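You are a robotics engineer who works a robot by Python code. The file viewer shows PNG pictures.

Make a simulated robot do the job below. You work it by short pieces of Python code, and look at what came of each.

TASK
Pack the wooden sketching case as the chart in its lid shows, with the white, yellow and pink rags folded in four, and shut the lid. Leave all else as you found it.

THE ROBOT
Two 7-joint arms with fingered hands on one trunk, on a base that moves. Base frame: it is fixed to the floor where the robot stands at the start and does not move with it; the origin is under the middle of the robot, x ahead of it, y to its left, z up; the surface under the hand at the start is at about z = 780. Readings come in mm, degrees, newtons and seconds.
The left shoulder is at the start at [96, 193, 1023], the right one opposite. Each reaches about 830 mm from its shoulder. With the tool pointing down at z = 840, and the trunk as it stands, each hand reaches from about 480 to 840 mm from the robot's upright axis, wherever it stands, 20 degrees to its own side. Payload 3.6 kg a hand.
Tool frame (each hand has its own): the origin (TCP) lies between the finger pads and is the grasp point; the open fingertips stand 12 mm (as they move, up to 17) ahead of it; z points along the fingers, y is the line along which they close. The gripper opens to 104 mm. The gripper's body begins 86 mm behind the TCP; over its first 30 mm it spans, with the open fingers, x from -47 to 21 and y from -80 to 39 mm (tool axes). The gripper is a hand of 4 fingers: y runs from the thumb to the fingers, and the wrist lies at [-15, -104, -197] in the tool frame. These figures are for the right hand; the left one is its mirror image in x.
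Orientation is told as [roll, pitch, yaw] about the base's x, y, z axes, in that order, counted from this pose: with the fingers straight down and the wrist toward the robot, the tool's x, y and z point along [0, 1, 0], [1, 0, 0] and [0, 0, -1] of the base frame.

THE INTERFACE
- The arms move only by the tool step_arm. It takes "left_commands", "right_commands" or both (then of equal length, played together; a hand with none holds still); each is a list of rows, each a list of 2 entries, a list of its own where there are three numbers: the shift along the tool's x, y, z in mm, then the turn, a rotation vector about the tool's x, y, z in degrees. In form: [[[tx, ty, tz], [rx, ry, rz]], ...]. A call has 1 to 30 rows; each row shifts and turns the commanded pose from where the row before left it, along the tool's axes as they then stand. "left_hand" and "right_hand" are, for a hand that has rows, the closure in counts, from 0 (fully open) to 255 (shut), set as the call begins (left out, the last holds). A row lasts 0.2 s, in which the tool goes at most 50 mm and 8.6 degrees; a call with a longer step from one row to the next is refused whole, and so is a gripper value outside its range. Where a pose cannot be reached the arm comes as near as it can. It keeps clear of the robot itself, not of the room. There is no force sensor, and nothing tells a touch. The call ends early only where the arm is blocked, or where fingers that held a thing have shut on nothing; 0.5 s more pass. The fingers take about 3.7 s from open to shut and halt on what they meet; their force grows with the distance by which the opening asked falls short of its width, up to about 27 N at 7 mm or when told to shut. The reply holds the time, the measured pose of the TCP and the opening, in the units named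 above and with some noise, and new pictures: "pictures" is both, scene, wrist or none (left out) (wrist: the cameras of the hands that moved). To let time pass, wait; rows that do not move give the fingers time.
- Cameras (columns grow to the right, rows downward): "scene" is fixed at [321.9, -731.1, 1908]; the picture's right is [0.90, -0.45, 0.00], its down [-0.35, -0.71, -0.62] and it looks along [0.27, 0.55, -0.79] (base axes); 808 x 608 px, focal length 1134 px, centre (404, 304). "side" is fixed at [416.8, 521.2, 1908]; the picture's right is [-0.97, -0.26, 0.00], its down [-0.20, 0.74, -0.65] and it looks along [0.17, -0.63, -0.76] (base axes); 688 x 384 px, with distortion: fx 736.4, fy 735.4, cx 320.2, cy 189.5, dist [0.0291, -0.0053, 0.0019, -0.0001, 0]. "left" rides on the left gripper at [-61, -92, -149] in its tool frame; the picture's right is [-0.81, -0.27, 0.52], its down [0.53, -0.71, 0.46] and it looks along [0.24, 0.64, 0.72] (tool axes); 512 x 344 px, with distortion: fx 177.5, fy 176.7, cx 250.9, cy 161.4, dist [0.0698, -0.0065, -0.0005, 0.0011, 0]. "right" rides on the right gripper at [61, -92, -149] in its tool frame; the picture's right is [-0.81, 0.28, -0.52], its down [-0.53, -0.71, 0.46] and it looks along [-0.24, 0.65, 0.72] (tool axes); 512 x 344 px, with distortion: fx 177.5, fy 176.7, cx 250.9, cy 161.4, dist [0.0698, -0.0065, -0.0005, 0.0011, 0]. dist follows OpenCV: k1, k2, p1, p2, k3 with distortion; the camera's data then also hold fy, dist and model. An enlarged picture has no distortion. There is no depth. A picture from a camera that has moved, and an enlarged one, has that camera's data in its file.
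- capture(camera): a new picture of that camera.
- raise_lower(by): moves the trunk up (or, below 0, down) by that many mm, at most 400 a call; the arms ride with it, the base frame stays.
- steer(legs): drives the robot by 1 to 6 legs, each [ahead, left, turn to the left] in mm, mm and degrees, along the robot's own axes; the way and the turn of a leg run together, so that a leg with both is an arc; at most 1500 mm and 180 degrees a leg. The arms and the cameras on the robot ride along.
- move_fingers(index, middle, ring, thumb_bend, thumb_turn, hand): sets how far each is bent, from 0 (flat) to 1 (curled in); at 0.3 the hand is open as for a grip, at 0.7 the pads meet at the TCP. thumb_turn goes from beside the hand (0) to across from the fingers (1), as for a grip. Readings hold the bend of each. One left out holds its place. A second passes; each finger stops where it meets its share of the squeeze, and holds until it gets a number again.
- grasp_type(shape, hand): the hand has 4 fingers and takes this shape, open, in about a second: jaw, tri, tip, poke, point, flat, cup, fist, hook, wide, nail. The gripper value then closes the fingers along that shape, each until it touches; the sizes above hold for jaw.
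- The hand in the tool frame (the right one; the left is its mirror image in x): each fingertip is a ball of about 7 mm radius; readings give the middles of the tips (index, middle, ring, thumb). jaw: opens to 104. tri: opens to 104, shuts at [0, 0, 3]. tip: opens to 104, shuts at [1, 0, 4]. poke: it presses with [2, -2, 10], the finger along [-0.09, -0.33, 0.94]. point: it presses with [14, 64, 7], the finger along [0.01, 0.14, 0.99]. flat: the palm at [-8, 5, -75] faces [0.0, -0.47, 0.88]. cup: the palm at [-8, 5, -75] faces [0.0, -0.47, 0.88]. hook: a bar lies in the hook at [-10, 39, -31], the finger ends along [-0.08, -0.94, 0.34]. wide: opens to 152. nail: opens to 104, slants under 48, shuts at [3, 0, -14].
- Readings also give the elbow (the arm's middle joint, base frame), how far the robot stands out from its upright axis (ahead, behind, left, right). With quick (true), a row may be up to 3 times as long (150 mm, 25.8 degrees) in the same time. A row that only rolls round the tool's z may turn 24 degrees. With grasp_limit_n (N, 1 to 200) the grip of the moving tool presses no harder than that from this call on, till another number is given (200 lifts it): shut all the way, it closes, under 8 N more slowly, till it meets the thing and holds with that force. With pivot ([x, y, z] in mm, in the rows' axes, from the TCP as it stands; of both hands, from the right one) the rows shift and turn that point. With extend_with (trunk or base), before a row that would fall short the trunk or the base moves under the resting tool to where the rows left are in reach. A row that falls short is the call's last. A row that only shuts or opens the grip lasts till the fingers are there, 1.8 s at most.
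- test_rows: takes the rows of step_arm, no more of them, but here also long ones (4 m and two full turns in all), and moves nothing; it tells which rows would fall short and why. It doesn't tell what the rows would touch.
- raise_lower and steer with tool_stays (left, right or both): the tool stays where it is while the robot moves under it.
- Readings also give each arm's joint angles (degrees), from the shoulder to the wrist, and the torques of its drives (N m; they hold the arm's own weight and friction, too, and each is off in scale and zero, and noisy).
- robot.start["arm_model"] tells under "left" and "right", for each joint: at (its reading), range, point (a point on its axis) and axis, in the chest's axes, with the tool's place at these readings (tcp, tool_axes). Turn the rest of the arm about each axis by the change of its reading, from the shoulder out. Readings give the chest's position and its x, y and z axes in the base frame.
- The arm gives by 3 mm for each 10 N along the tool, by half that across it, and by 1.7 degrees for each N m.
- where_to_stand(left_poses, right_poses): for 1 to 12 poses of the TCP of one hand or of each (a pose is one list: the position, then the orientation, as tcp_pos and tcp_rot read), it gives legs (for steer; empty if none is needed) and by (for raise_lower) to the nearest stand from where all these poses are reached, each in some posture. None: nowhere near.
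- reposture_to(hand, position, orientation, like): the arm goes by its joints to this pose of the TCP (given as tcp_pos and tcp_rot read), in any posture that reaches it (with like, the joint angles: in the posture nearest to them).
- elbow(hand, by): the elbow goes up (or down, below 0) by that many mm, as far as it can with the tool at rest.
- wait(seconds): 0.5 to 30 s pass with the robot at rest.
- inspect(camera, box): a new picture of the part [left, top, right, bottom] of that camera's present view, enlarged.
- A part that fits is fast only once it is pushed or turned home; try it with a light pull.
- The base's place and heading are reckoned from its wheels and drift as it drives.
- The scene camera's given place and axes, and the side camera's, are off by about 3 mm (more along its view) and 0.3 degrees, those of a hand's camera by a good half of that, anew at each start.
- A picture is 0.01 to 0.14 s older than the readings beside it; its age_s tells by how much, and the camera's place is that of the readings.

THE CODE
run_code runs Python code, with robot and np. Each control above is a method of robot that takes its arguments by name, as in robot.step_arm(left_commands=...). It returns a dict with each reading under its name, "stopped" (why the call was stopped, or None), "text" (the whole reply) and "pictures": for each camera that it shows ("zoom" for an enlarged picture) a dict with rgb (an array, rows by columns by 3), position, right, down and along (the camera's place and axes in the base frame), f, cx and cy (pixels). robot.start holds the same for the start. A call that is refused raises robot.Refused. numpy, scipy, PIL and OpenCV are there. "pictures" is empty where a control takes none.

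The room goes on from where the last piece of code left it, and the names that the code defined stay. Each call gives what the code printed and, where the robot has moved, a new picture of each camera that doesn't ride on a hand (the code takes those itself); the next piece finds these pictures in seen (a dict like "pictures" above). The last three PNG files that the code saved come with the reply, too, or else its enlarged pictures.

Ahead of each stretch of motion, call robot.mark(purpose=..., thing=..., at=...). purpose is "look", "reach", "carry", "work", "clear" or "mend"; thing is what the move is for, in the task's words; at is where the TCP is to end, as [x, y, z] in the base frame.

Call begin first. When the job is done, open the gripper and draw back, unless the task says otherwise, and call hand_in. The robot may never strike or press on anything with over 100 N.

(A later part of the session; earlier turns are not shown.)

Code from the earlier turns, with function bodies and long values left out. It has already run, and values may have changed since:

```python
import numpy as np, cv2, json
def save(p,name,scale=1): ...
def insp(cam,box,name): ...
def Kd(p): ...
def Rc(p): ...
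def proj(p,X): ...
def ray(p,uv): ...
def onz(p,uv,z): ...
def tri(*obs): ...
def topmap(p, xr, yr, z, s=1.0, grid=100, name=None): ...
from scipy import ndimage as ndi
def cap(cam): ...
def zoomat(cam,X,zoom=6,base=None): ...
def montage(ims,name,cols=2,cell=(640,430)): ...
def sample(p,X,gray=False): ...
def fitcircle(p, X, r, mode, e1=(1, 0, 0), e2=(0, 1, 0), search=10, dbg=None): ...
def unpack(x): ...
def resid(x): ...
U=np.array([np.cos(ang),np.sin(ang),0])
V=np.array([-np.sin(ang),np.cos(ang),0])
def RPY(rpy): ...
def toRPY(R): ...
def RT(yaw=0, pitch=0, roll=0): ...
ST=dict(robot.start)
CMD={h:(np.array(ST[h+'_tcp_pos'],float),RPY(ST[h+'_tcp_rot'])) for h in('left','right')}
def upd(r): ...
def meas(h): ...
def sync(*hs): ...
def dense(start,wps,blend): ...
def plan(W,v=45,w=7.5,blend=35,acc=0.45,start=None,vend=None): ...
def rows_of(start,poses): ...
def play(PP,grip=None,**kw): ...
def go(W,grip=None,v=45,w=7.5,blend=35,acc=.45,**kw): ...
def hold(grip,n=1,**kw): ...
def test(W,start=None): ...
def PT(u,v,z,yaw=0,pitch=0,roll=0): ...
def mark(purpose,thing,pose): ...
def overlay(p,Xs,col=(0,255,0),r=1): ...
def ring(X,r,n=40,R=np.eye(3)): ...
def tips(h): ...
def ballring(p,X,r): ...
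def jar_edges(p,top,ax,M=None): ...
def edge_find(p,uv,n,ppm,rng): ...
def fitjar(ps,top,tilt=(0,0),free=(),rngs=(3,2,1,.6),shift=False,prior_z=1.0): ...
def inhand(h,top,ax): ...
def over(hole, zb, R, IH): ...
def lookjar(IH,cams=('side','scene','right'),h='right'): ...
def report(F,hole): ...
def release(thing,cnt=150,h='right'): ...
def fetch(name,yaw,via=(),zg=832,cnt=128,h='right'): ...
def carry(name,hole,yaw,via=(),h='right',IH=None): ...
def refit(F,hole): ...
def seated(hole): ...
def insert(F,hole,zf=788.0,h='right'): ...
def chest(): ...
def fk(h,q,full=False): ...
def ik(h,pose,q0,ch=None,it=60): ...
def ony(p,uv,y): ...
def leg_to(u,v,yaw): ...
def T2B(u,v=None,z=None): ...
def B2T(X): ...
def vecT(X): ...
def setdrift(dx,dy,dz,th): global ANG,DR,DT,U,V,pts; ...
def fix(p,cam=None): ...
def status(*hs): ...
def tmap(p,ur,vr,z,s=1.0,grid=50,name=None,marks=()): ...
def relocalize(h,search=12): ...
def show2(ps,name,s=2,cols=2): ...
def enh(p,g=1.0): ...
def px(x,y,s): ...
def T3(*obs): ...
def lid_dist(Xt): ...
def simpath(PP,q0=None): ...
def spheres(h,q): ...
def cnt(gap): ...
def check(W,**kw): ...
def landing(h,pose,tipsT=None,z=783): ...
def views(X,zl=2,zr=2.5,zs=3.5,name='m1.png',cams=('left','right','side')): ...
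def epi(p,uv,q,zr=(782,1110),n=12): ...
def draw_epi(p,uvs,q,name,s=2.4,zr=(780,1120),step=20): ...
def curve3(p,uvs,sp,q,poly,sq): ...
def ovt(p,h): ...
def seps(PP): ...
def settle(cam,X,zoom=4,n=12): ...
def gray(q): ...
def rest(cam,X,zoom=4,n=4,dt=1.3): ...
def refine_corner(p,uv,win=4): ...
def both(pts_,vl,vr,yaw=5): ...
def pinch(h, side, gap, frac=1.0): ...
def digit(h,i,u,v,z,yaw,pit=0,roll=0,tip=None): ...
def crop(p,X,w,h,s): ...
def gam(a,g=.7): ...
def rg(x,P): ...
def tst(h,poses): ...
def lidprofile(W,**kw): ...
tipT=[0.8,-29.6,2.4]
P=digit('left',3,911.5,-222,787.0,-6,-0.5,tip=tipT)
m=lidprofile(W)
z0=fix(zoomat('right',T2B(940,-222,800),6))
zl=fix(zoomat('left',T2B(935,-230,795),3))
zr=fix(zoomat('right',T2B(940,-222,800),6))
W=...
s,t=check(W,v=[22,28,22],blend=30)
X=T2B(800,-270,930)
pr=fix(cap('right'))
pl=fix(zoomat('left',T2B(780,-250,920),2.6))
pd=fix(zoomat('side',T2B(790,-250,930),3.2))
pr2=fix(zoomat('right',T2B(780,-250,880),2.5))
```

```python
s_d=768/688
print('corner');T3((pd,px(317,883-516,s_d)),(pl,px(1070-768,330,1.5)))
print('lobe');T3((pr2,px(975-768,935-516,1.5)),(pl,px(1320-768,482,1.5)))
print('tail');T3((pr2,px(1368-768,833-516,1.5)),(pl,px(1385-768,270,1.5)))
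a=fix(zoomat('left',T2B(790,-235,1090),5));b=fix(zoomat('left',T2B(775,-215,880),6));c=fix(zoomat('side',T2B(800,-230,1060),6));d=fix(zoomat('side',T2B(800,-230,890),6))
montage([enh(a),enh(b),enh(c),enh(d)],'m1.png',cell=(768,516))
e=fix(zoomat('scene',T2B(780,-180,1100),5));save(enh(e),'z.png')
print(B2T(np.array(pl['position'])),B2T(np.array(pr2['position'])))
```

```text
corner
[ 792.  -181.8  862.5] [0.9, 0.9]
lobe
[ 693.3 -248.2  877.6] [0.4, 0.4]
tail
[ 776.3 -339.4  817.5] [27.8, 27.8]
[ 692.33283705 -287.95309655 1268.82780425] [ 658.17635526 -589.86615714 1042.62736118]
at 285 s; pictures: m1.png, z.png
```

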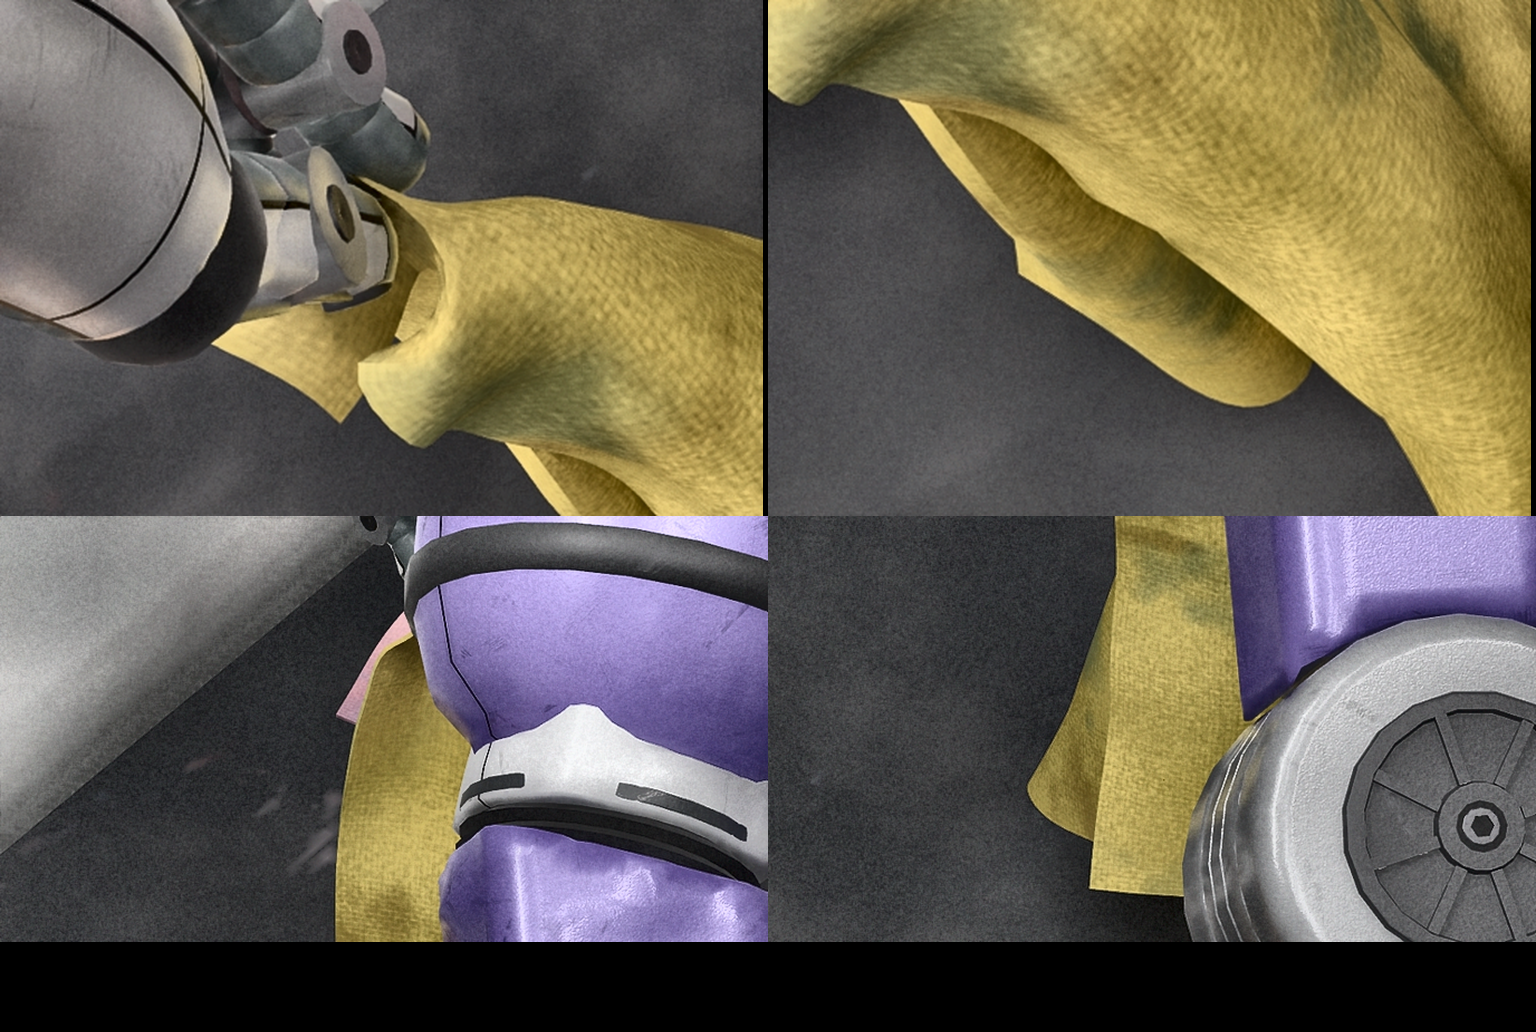

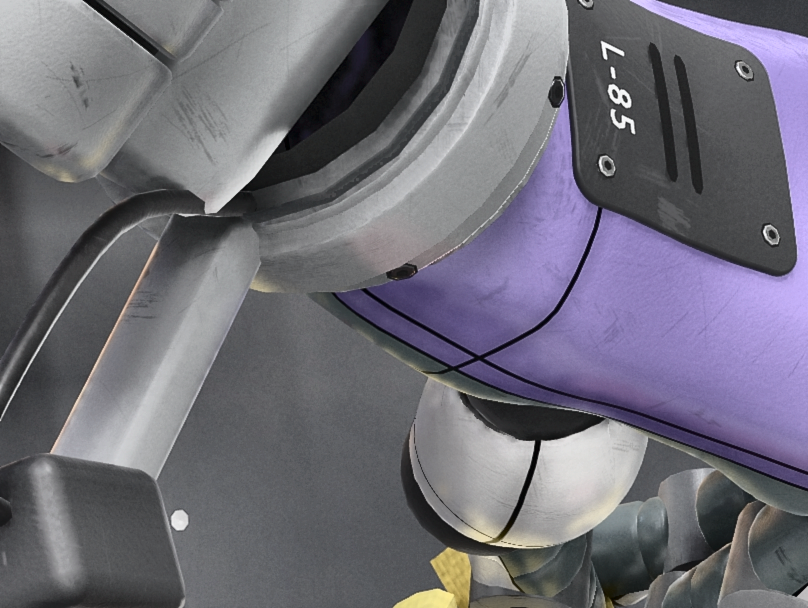

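```python
W={'left':[PT(770,-246,1136,-25,0),PT(715,-265,1140,-105,0)]}
s,t=check(W,v=12,w=4.5,acc=.15)
PP=plan(W,v=12,w=4.5,acc=.15);q={'left':s['q']['left']};st={'left':W['left'][-1],'right':CMD['right']}
def chain(steps,q=None,st=None,**kw):
    q=dict(q or {});st=dict(st or CMD)
    for name,W_ in steps:
        PP=plan(W_,start=st,**kw);s=simpath(PP,q);print(name,s)
        for h in W_: st[h]=W_[h][-1];q[h]=s['q'][h]
    return q,st
chain([('turn',W),
 ('pinchD',{'right':[PT(770,-350,890,0,0,68),PT(770,-265,890,0,0,68)]}),
 ('spread',{'left':[PT(690,-230,1120,-100,-10),PT(625,-205,1072,-90,-20)],'right':[PT(720,-380,950,0,0,30),PT(625,-402,1072,5,0,0)]}),
 ('lay',{'left':[PT(680,-205,1035,-90,-20),PT(770,-205,965,-90,-15,0),PT(850,-205,880,-90,-10,10),PT(900,-205,795,-90,0,15)],'right':[PT(680,-402,1035,5,0),PT(770,-402,965,5,0),PT(850,-402,880,5,-10),PT(900,-402,800,5,-20)]})]);
print(robot.start['arm_model']['left'].keys() if isinstance(robot.start['arm_model']['left'],dict) else '')
print([j['range'] for j in robot.start['arm_model']['left']['joints']] if 'joints' in robot.start['arm_model']['left'] else robot.start['arm_model']['left'])
```

```text
{'ik': 0, 'lid': 160, 'arms': 284, 'wall': 229, 'q': {'left': array([ 144.,   10.,  -48.,   53.,  111., -112.,  -41.])}, 'elb': {'left': array([ 589.,  -48., 1134.])}} every row is in reach
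turn {'ik': 0, 'lid': 161, 'arms': 284, 'wall': 230, 'q': {'left': array([ 144.,   10.,  -48.,   53.,  111., -112.,  -41.])}, 'elb': {'left': array([ 589.,  -47., 1134.])}}
pinchD {'ik': 0, 'lid': 291, 'arms': 149, 'wall': 250, 'q': {'right': array([-38., 133.,  57., 115., 156.,  15.,  16.])}, 'elb': {'right': array([ 527., -679., 1067.])}}
spread {'ik': np.float64(55.3), 'lid': 123, 'arms': 122, 'wall': 252, 'q': {'left': array([115.,  42., -32., 109., 119., -86., -15.]), 'right': array([ 38., 145.,  38., 124., 123., -56.,  55.])}, 'elb': {'left': array([541., 114., 997.]), 'right': array([ 320., -633., 1288.])}}
lay {'ik': 0, 'lid': -11, 'arms': 124, 'wall': 133, 'q': {'left': array([109.,  18., -53.,  52.,  85., -75., -72.]), 'right': array([-38., 145.,  54.,  96.,  31., -43.,  96.])}, 'elb': {'left': array([593.,  -7., 945.]), 'right': array([ 565., -627., 1077.])}}
dict_keys(['at', 'range', 'point', 'axis', 'slides', 'tcp', 'tool_axes'])
{'at': [145.52, 41.69, -71.05, 98.51, 77.49, -98.32, 53.72], 'range': [[-66.0, 170.0], [-23.0, 147.0], [-147.0, 147.0], [2.0, 144.0], [-164.0, 164.0], [-115.0, 115.0], [-172.0, 172.0]], 'point': [[20.0, 124.6, 0.0], [20.0, 192.6, 0.0], [59.6, 254.9, 57.6], [154.5, 379.5, 212.5], [169.3, 322.2, 289.0], [174.2, 166.1, 407.2], [227.0, 166.1, 391.8]], 'axis': [[0.0, -1.0, 0.0], [-0.8244, 0.0, 0.5661], [-0.4227, -0.6651, -0.6156], [0.9019, -0.2425, -0.3573], [-0.0249, 0.7969, -0.6035], [-0.2256, -0.5926, -0.7732], [-0.9601, 0.0004, 0.2798]], 'slides': [False, False, False, False, False, False, False], 'tcp': [375.9, 151.0, 311.6], 'tool_axes': [[0.0, 1.0, -0.0012], [0.8012, 0.0007, 0.5983], [0.5983, -0.001, -0.8012]]}
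at 285 s; pictures: scene, side
```

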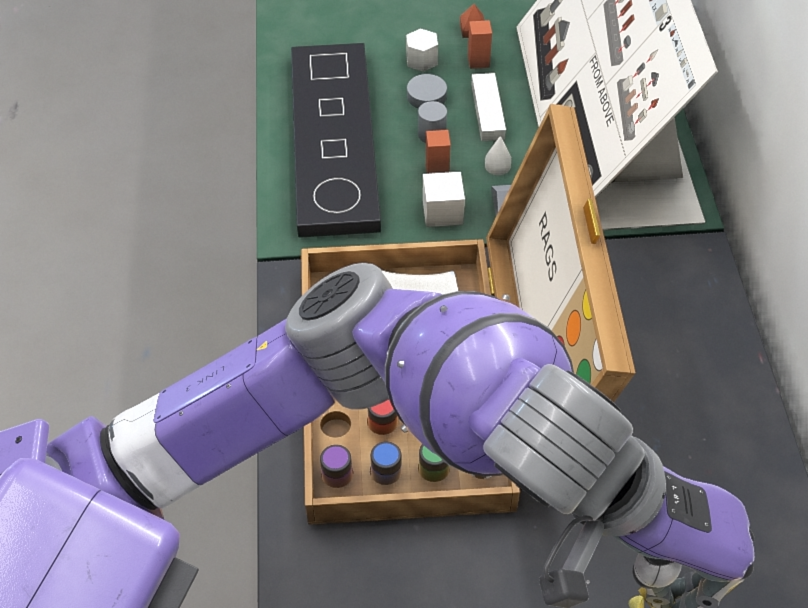

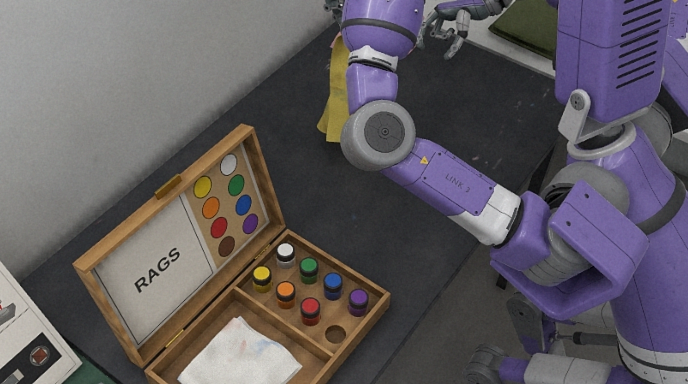

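```python
W={'left':[PT(770,-275,1136,-28,0),PT(705,-350,1138,-105,0)]}
s,t=check(W,v=12,w=4.5,acc=.15)
chain([('turn',W),
 ('pinchD',{'right':[PT(760,-440,890,0,0,58),PT(760,-350,890,0,0,58)]}),
 ('spread',{'left':[PT(680,-290,1125,-100,-5),PT(625,-245,1072,-90,-10)],'right':[PT(725,-420,940,2,0,25),PT(625,-445,1072,5,0,0)]}),
 ('lay',{'left':[PT(680,-245,1035,-90,-10),PT(770,-245,965,-90,-8,0),PT(850,-245,880,-90,-5,10),PT(900,-245,795,-90,0,15)],'right':[PT(680,-445,1035,5,0),PT(770,-445,965,5,0),PT(850,-445,880,5,-10),PT(900,-445,800,5,-20)]})]);
```

```text
{'ik': 0, 'lid': 174, 'arms': 207, 'wall': 229, 'q': {'left': array([ 146.,   -0.,  -49.,   48.,  108., -107.,  -39.])}, 'elb': {'left': array([ 587., -106., 1144.])}} every row is in reach
turn {'ik': 0, 'lid': 174, 'arms': 207, 'wall': 230, 'q': {'left': array([ 146.,   -0.,  -49.,   48.,  108., -107.,  -39.])}, 'elb': {'left': array([ 587., -106., 1144.])}}
pinchD {'ik': 0, 'lid': 374, 'arms': 125, 'wall': 260, 'q': {'right': array([-18., 126.,  37., 117., 139.,   5.,  31.])}, 'elb': {'right': array([ 477., -708., 1118.])}}
spread {'ik': 0, 'lid': 137, 'arms': 89, 'wall': 262, 'q': {'left': array([124.,  32., -39., 105., 112., -92.,  -8.]), 'right': array([ 46., 145.,  25., 124., 128., -52.,  43.])}, 'elb': {'left': array([ 573.,   69., 1029.]), 'right': array([ 287., -637., 1286.])}}
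lay {'ik': 0, 'lid': 28, 'arms': 127, 'wall': 133, 'q': {'left': array([110.,  14., -55.,  50.,  84., -73., -69.]), 'right': array([-31., 143.,  44.,  97.,  28., -36., 102.])}, 'elb': {'left': array([599., -31., 948.]), 'right': array([ 551., -639., 1100.])}}
at 285 s; pictures: scene, side
```

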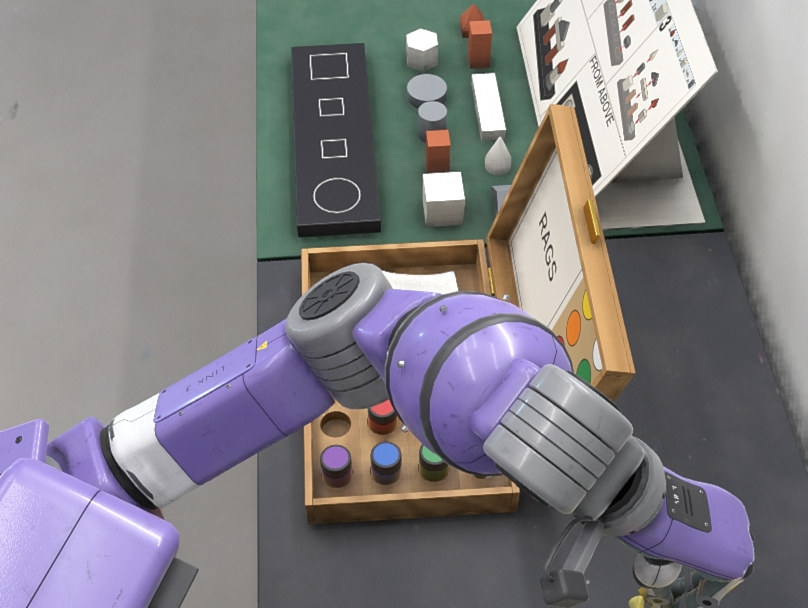

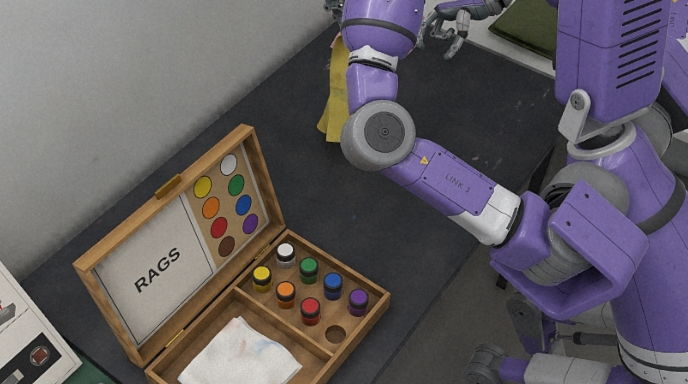

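```python
mark('work','yellow rag',W['left'][-1])
go(W,v=12,w=4.5,acc=.15)
status('left')
rest('right',T2B(750,-360,880),zoom=3,n=4,dt=1.5)
pr=fix(zoomat('right',T2B(730,-360,900),1.7));pl=fix(zoomat('left',T2B(720,-350,920),2.6));pd=fix(zoomat('side',T2B(720,-350,930),3.2));pr2=fix(zoomat('right',T2B(760,-365,880),4))
montage([enh(pr),enh(pl),enh(pd),enh(pr2)],'m1.png',cell=(768,516))
```

```text
left T [ 705.2 -350.  1137.4] rpy [   0.     0.  -104.9] err [ 0.2  0.  -0.6] [0.  0.  0.1] gap 0.0 q [148.1, 1.4, -55.0, 48.2, 113.3, -104.2, -39.6] elb [ 584.  -99. 1151.]
t 291.4 stopped None
change 386 293.0
change 8829 294.5
change 2371 296.0
change 3952 297.5
at 297 s; pictures: scene, side, m1.png
```

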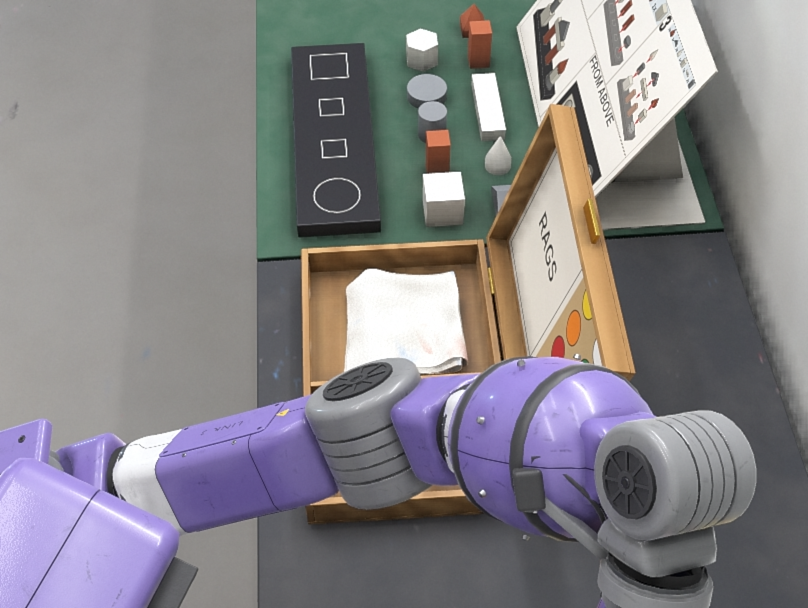

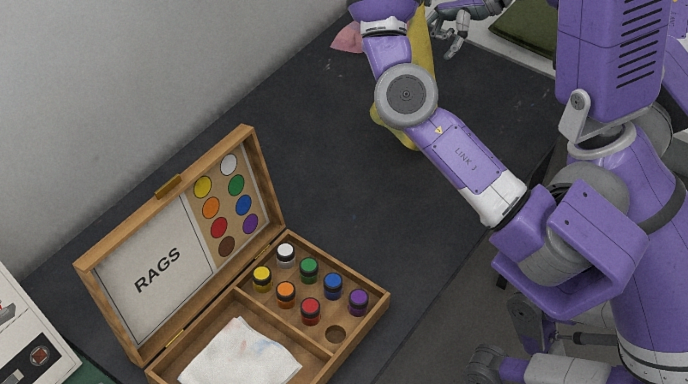

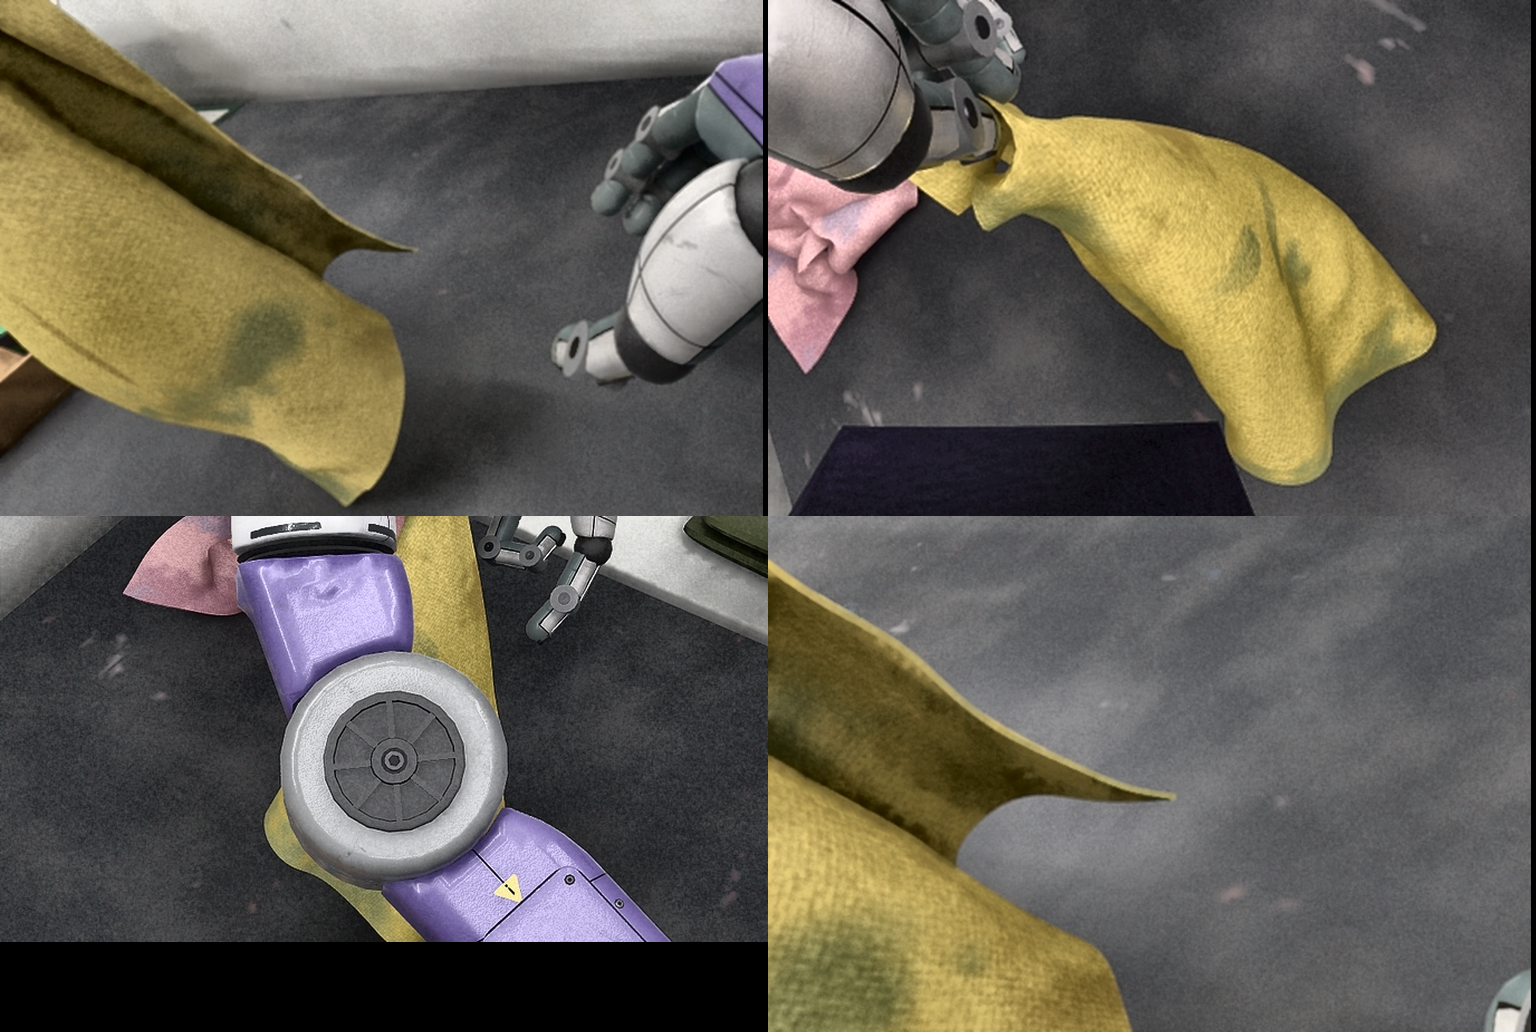

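```python
def ymask(p):
    im=np.asarray(p['rgb']).astype(int);return (im[...,0]-im[...,2]>22)&(im[...,1]-im[...,2]>16)
def tipin(p,box,d):
    m=ymask(p);m=ndi.binary_opening(m,np.ones((2,2)));ys,xs=np.nonzero(m);k=(xs>=box[0])&(xs<box[2])&(ys>=box[1])&(ys<box[3]);xs,ys=xs[k],ys[k];i=np.argmax(xs*d[0]+ys*d[1]);return np.array([xs[i],ys[i]],float)
base=cap('right');obs=[]
for i in range(6):
    upd(robot.wait(seconds=.55));q=fix(zoomat('right',T2B(760,-365,880),4,base));uv=tipin(q,(150,100,400,240),(1,0));obs.append((q,uv));print(ST['time_s'],uv,B2T(onz(q,uv,878)).round(1))
pD1=(obs[-1][0],np.mean([o[1] for o in obs],0));print([B2T(onz(*pD1,z)).round(1) for z in(868,878,888)])
a=fix(zoomat('right',T2B(725,-365,1020),2.2));b=fix(cap('left'))
montage([enh(obs[-1][0]),enh(a),enh(b)],'m1.png',cell=(768,516))
```

```text
298.1 [271. 184.] [ 757.9 -378.1  878.1]
298.7 [271. 184.] [ 757.9 -378.1  878.1]
299.3 [271. 183.] [ 758.3 -377.8  878.1]
299.9 [271. 184.] [ 757.9 -378.1  878.1]
300.5 [271. 184.] [ 757.9 -378.1  878.1]
301.1 [273. 187.] [ 756.8 -380.1  878.1]
[array([ 763.9, -365.5,  868.1]), array([ 757.8, -378.4,  878.1]), array([ 751.7, -391.3,  888.1])]
at 301 s; pictures: scene, side, m1.png
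```

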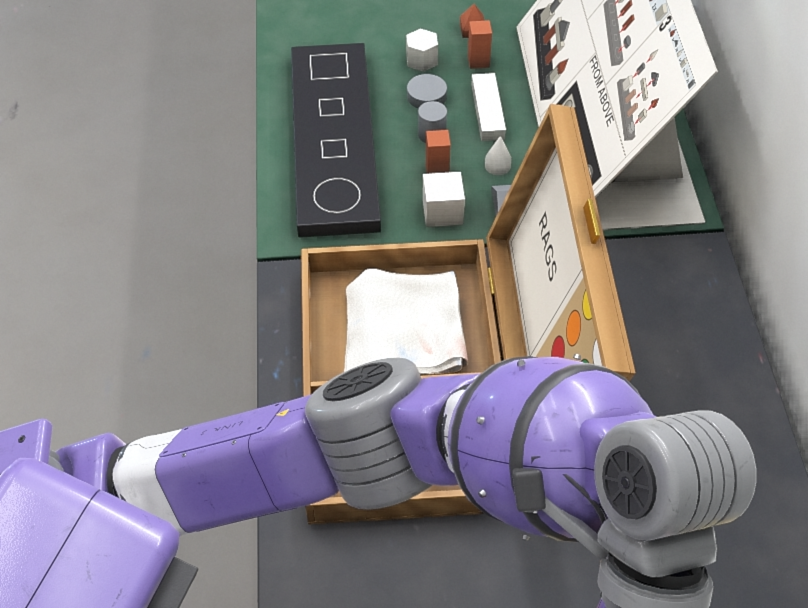

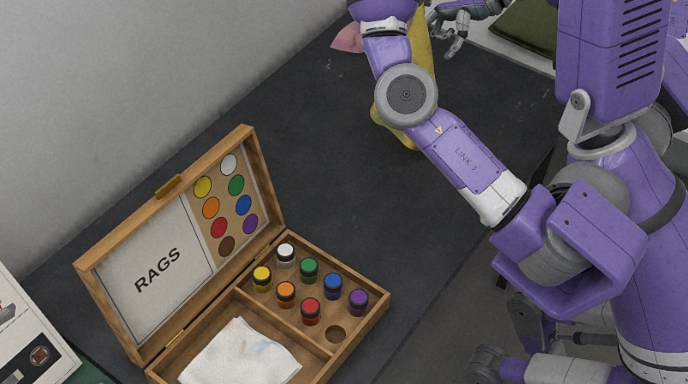

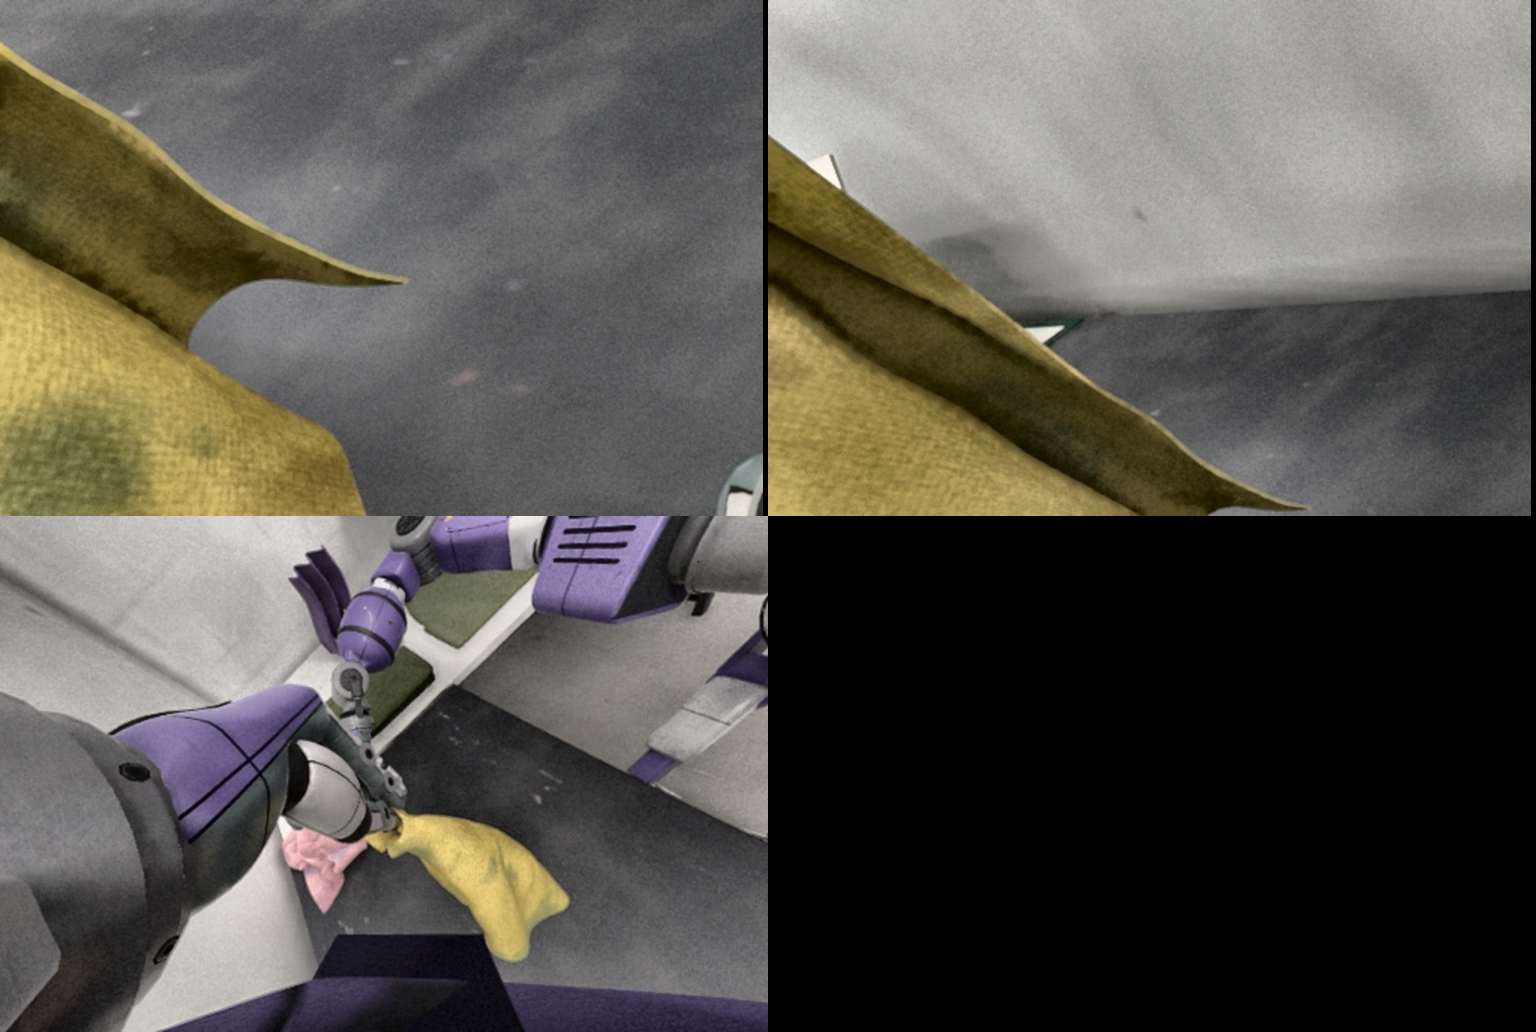

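```python
for yaw,roll in[(-15,55),(-20,60),(0,50)]:
    tgt=PT(765,-362,897,yaw,0,roll);print(yaw,roll);chain([('p',{'right':[(tgt[0]-tgt[1][:,2]*50,tgt[1]),tgt]})])
tgt=PT(765,-362,897,-18,0,58);dirn=U*np.sin(np.radians(18))+V*np.cos(np.radians(18))
W={'right':[(tgt[0]-dirn*58+[0,0,6],tgt[1])]}
s,t=check(W)
mark('reach','yellow rag',tgt)
go(W,v=30)
status('right')
q=fix(zoomat('right',T2B(760,-375,885),3.5));
L=[tgt[0]+tgt[1]@np.array(t_) for t_ in ST['right_fingertips']]
montage([enh(overlay(q,[T2B(758,-378,878)]+L,r=2)),fix(zoomat('left',T2B(760,-400,890),5))],'m1.png',cell=(768,516))
```

```text
-15 55
p {'ik': 0, 'lid': 378, 'arms': 108, 'wall': 265, 'q': {'right': array([-31., 118.,  59., 127.,  30., -30., 139.])}, 'elb': {'right': array([ 463., -731., 1073.])}}
-20 60
p {'ik': 0, 'lid': 377, 'arms': 120, 'wall': 269, 'q': {'right': array([-38., 117.,  64., 129.,  18., -35., 152.])}, 'elb': {'right': array([ 462., -735., 1054.])}}
0 50
p {'ik': 0, 'lid': 384, 'arms': 100, 'wall': 255, 'q': {'right': array([ -5., 137.,  24., 117., 116.,   7.,  59.])}, 'elb': {'right': array([ 478., -673., 1179.])}}
{'ik': 0, 'lid': 434, 'arms': 141, 'wall': 273, 'q': {'right': array([-27., 106.,  55., 130.,  33., -26., 133.])}, 'elb': {'right': array([ 404., -762., 1054.])}} every row is in reach
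right T [ 747.5 -417.3  903.2] rpy [ 57.7   0.  -17.9] err [ 0.4 -0.2  0.2] [-0.2  0.2  0.1] gap 49.1 q [-27.1, 105.7, 54.8, 130.0, 33.4, -26.0, 132.5] elb [ 404. -761. 1056.]
t 303.0 stopped None
at 303 s; pictures: scene, side, m1.png
```

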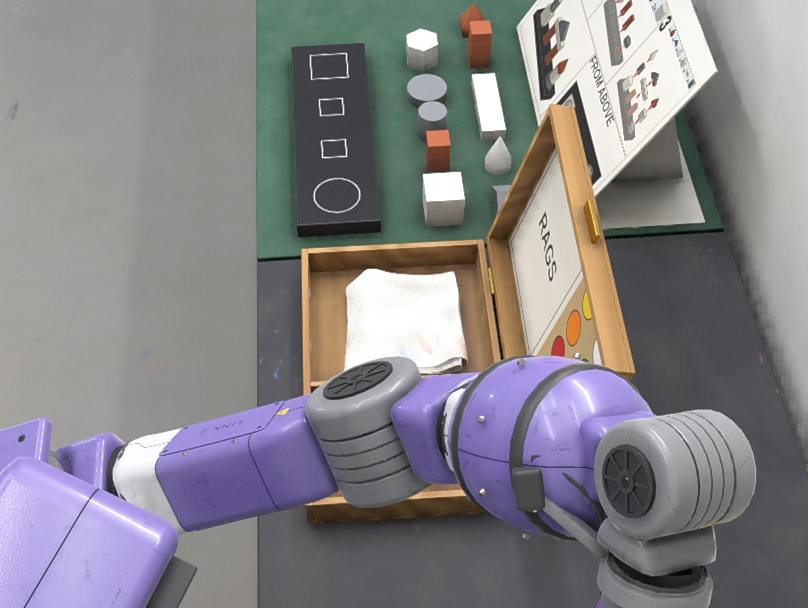

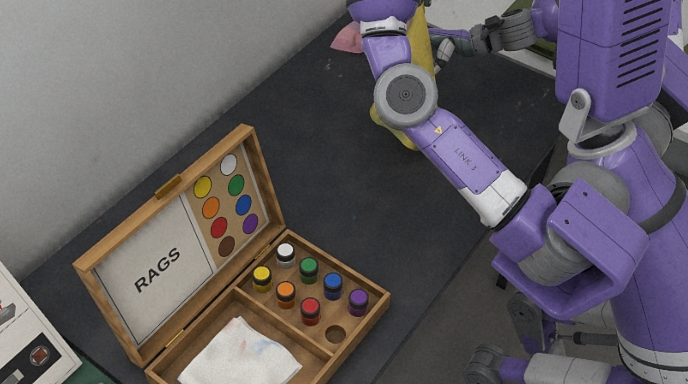

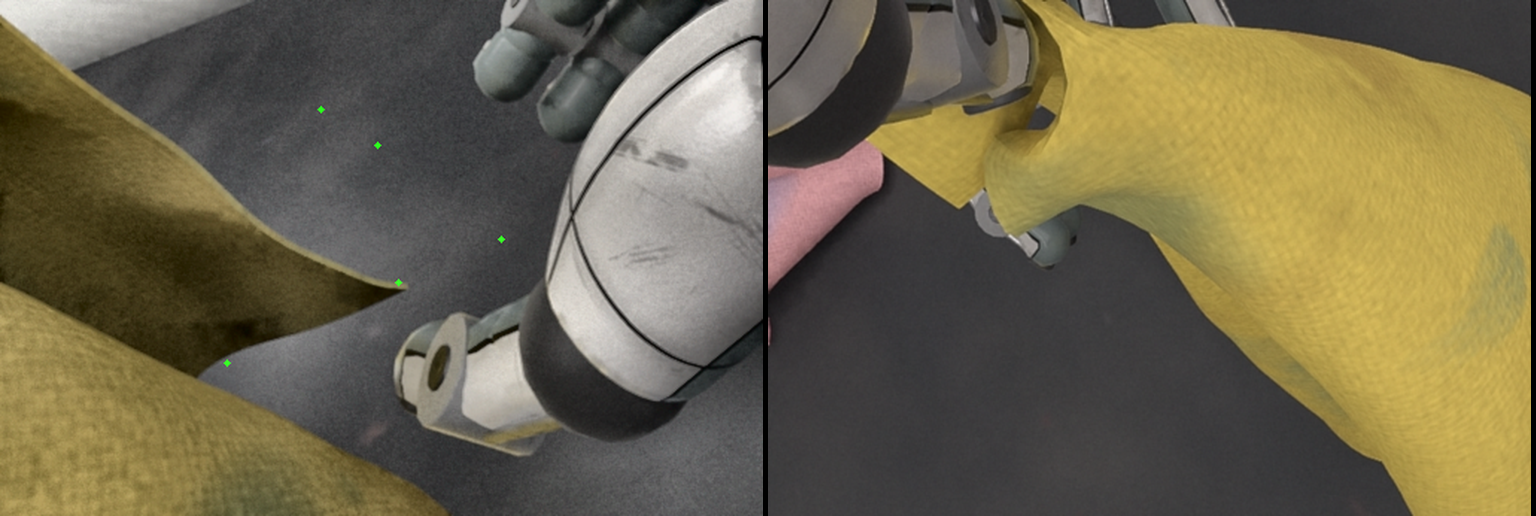

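```python
D3=T3(pD1,(q,px(407,288,1.5)))
print('bottom hem');hb=curve3(q,[(350,312),(290,336),(230,356)],1.5,obs[-1][0],[(408,283),(350,285),(300,280),(250,283),(220,298),(198,322),(190,347)],1.5)
print('side hem');hs_=curve3(q,[(330,262),(260,222),(190,166)],1.5,obs[-1][0],[(408,279),(350,268),(290,241),(230,211),(185,179),(140,133),(80,94),(0,47)],1.5)
print(np.array(ST['right_fingertips']))
```

```text
[ 756.8 -379.6  878.4] [0.7, 0.7]
bottom hem
(350, 312) [ 753.5 -365.7  878.6] 0.1
(290, 336) [ 757.1 -343.9  871.1] 0.0
(230, 356) [ 750.4 -333.8  878.6] 0.1
side hem
(330, 262) [ 744.7 -379.2  906.6] 0.2
(260, 222) [ 739.  -379.2  928.6] 0.3
(190, 166) [ 739.8 -376.4  945.6] 0.7
[[  7.9  32.1   4.2]
 [ -9.5  31.8   4.8]
 [-24.9  -7.4 -55. ]
 [  0.2 -32.1   2.3]]
at 303 s; pictures: none, as the robot has not moved
```

```python
tgt=PT(751,-361,896,-12,0,58)
mark('reach','yellow rag',tgt)
go({'right':[tgt]},{'right':cnt(38)},v=18)
q=fix(zoomat('right',tgt[0],3.5))
hold({'right':255},1,grasp_limit_n=200)
status('right');print(ST['right_fingertips'])
q2=fix(zoomat('right',tgt[0],3.5))
montage([enh(q),enh(q2)],'m1.png',cell=(768,516))
```

```text
right T [ 750.9 -361.7  895.9] rpy [ 57.9   0.1 -12.3] err [-0.1 -0.7 -0.1] [-0.   0.1 -0.3] gap 0.0 q [-33.5, 115.0, 59.6, 127.9, 26.8, -25.6, 140.2] elb [ 451. -740. 1062.]
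t 308.3 stopped None
[[8.9, -0.1, 3.2], [-9.1, 4.4, 4.1], [-24.8, -7.2, -60.0], [-1.1, -4.4, 3.5]]
at 309 s; pictures: scene, side, m1.png
```

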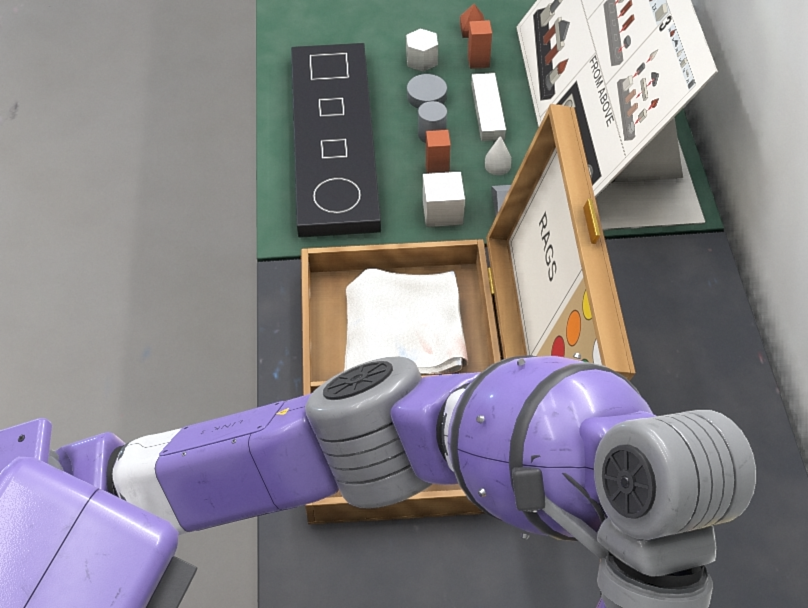

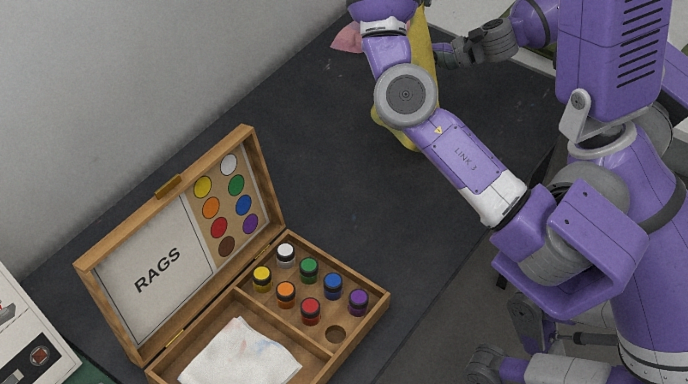

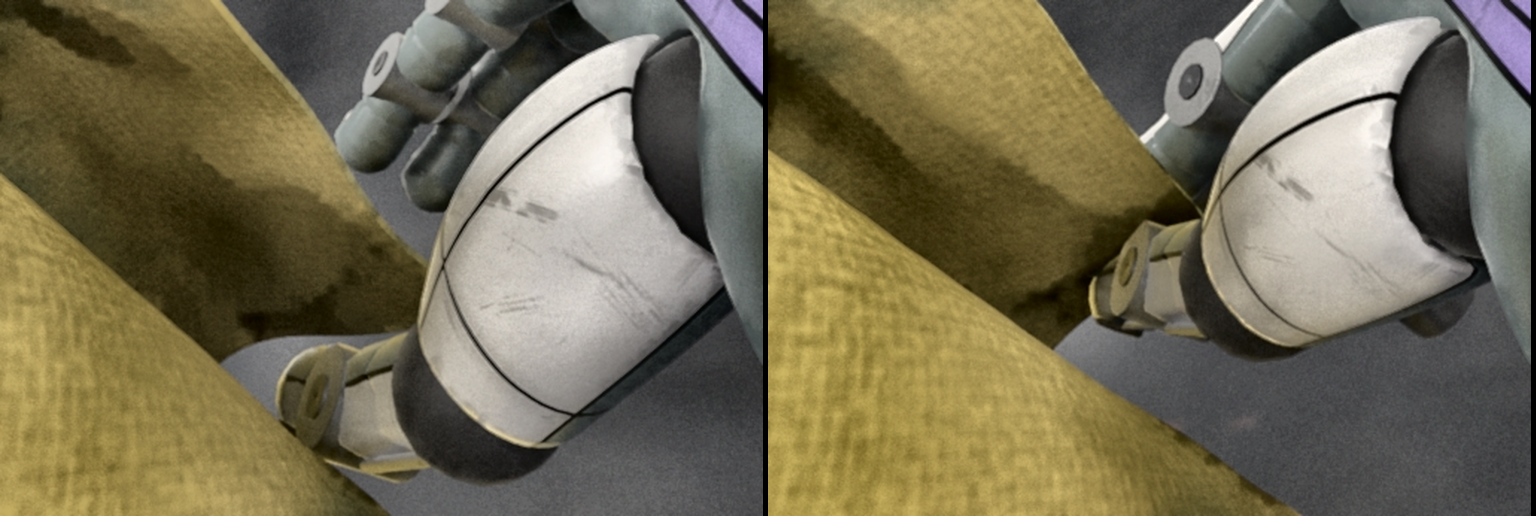

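```python
W={'left':[PT(690,-305,1130,-102,-8),PT(660,-252,1112,-98,-18),PT(635,-232,1100,-95,-25)],
   'right':[PT(730,-415,935,-8,0,36),PT(680,-462,1020,-2,0,12),PT(635,-467,1100,2,0,0)]}
seps(plan(W,v=25,w=6));s,t=check(W,v=25,w=6)
```

```text
separation [244 237 231 226 222 219 217 220 224 227 227 230 233 235]
{'ik': 0, 'lid': 126, 'arms': 100, 'wall': 278, 'q': {'left': array([120.,  39., -37., 102., 124., -82., -21.]), 'right': array([ 35., 133.,  41., 118., 117., -70.,  50.])}, 'elb': {'left': array([ 553.,   99., 1017.]), 'right': array([ 327., -685., 1248.])}} every row is in reach
at 309 s; pictures: scene, side
```

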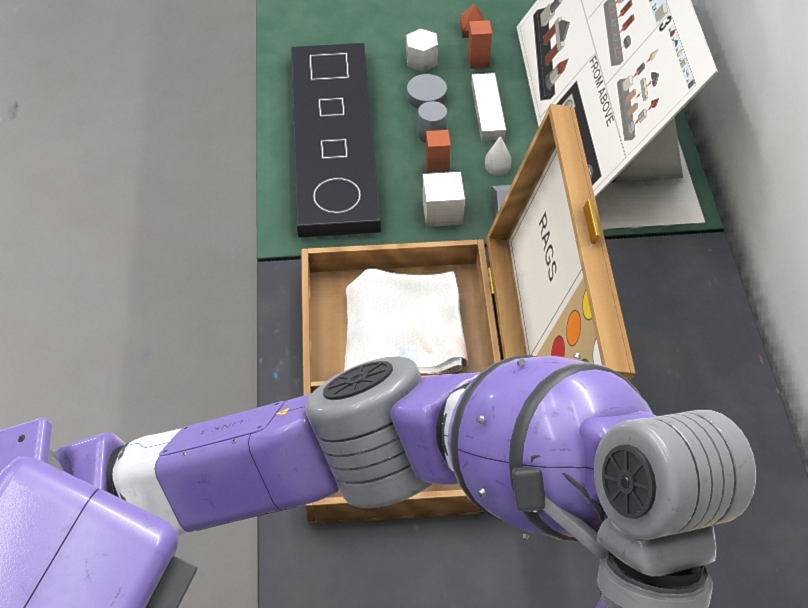

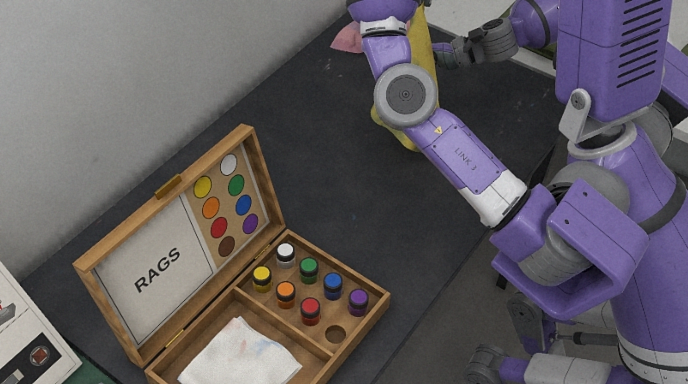

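```python
mark('work','yellow rag',W['right'][-1])
go(W,v=25,w=6,acc=.3)
status()
upd(robot.wait(seconds=2))
X=T2B(640,-350,960)
pl=fix(cap('left'));pr=fix(cap('right'));pd=fix(zoomat('side',X,2.5))
montage([enh(pl),enh(pr),enh(pd)],'m1.png',cell=(768,516))
```

```text
left T [ 635.  -231.5 1100.1] rpy [  0.1 -25.  -95.3] err [-0.   0.5  0.1] [-0.  -0.1 -0.3] gap 0.0 q [122.7, 41.0, -41.7, 101.5, 126.9, -79.2, -23.2] elb [ 547.  108. 1027.]
right T [ 635.2 -466.6 1099.8] rpy [0.1 0.  2.1] err [ 0.2  0.4 -0.2] [ 0.1 -0.   0.1] gap 0.0 q [33.5, 131.0, 43.5, 118.2, 116.0, -71.5, 50.6] elb [ 334. -690. 1241.]
t 312.5 stopped None
at 315 s; pictures: scene, side, m1.png
```

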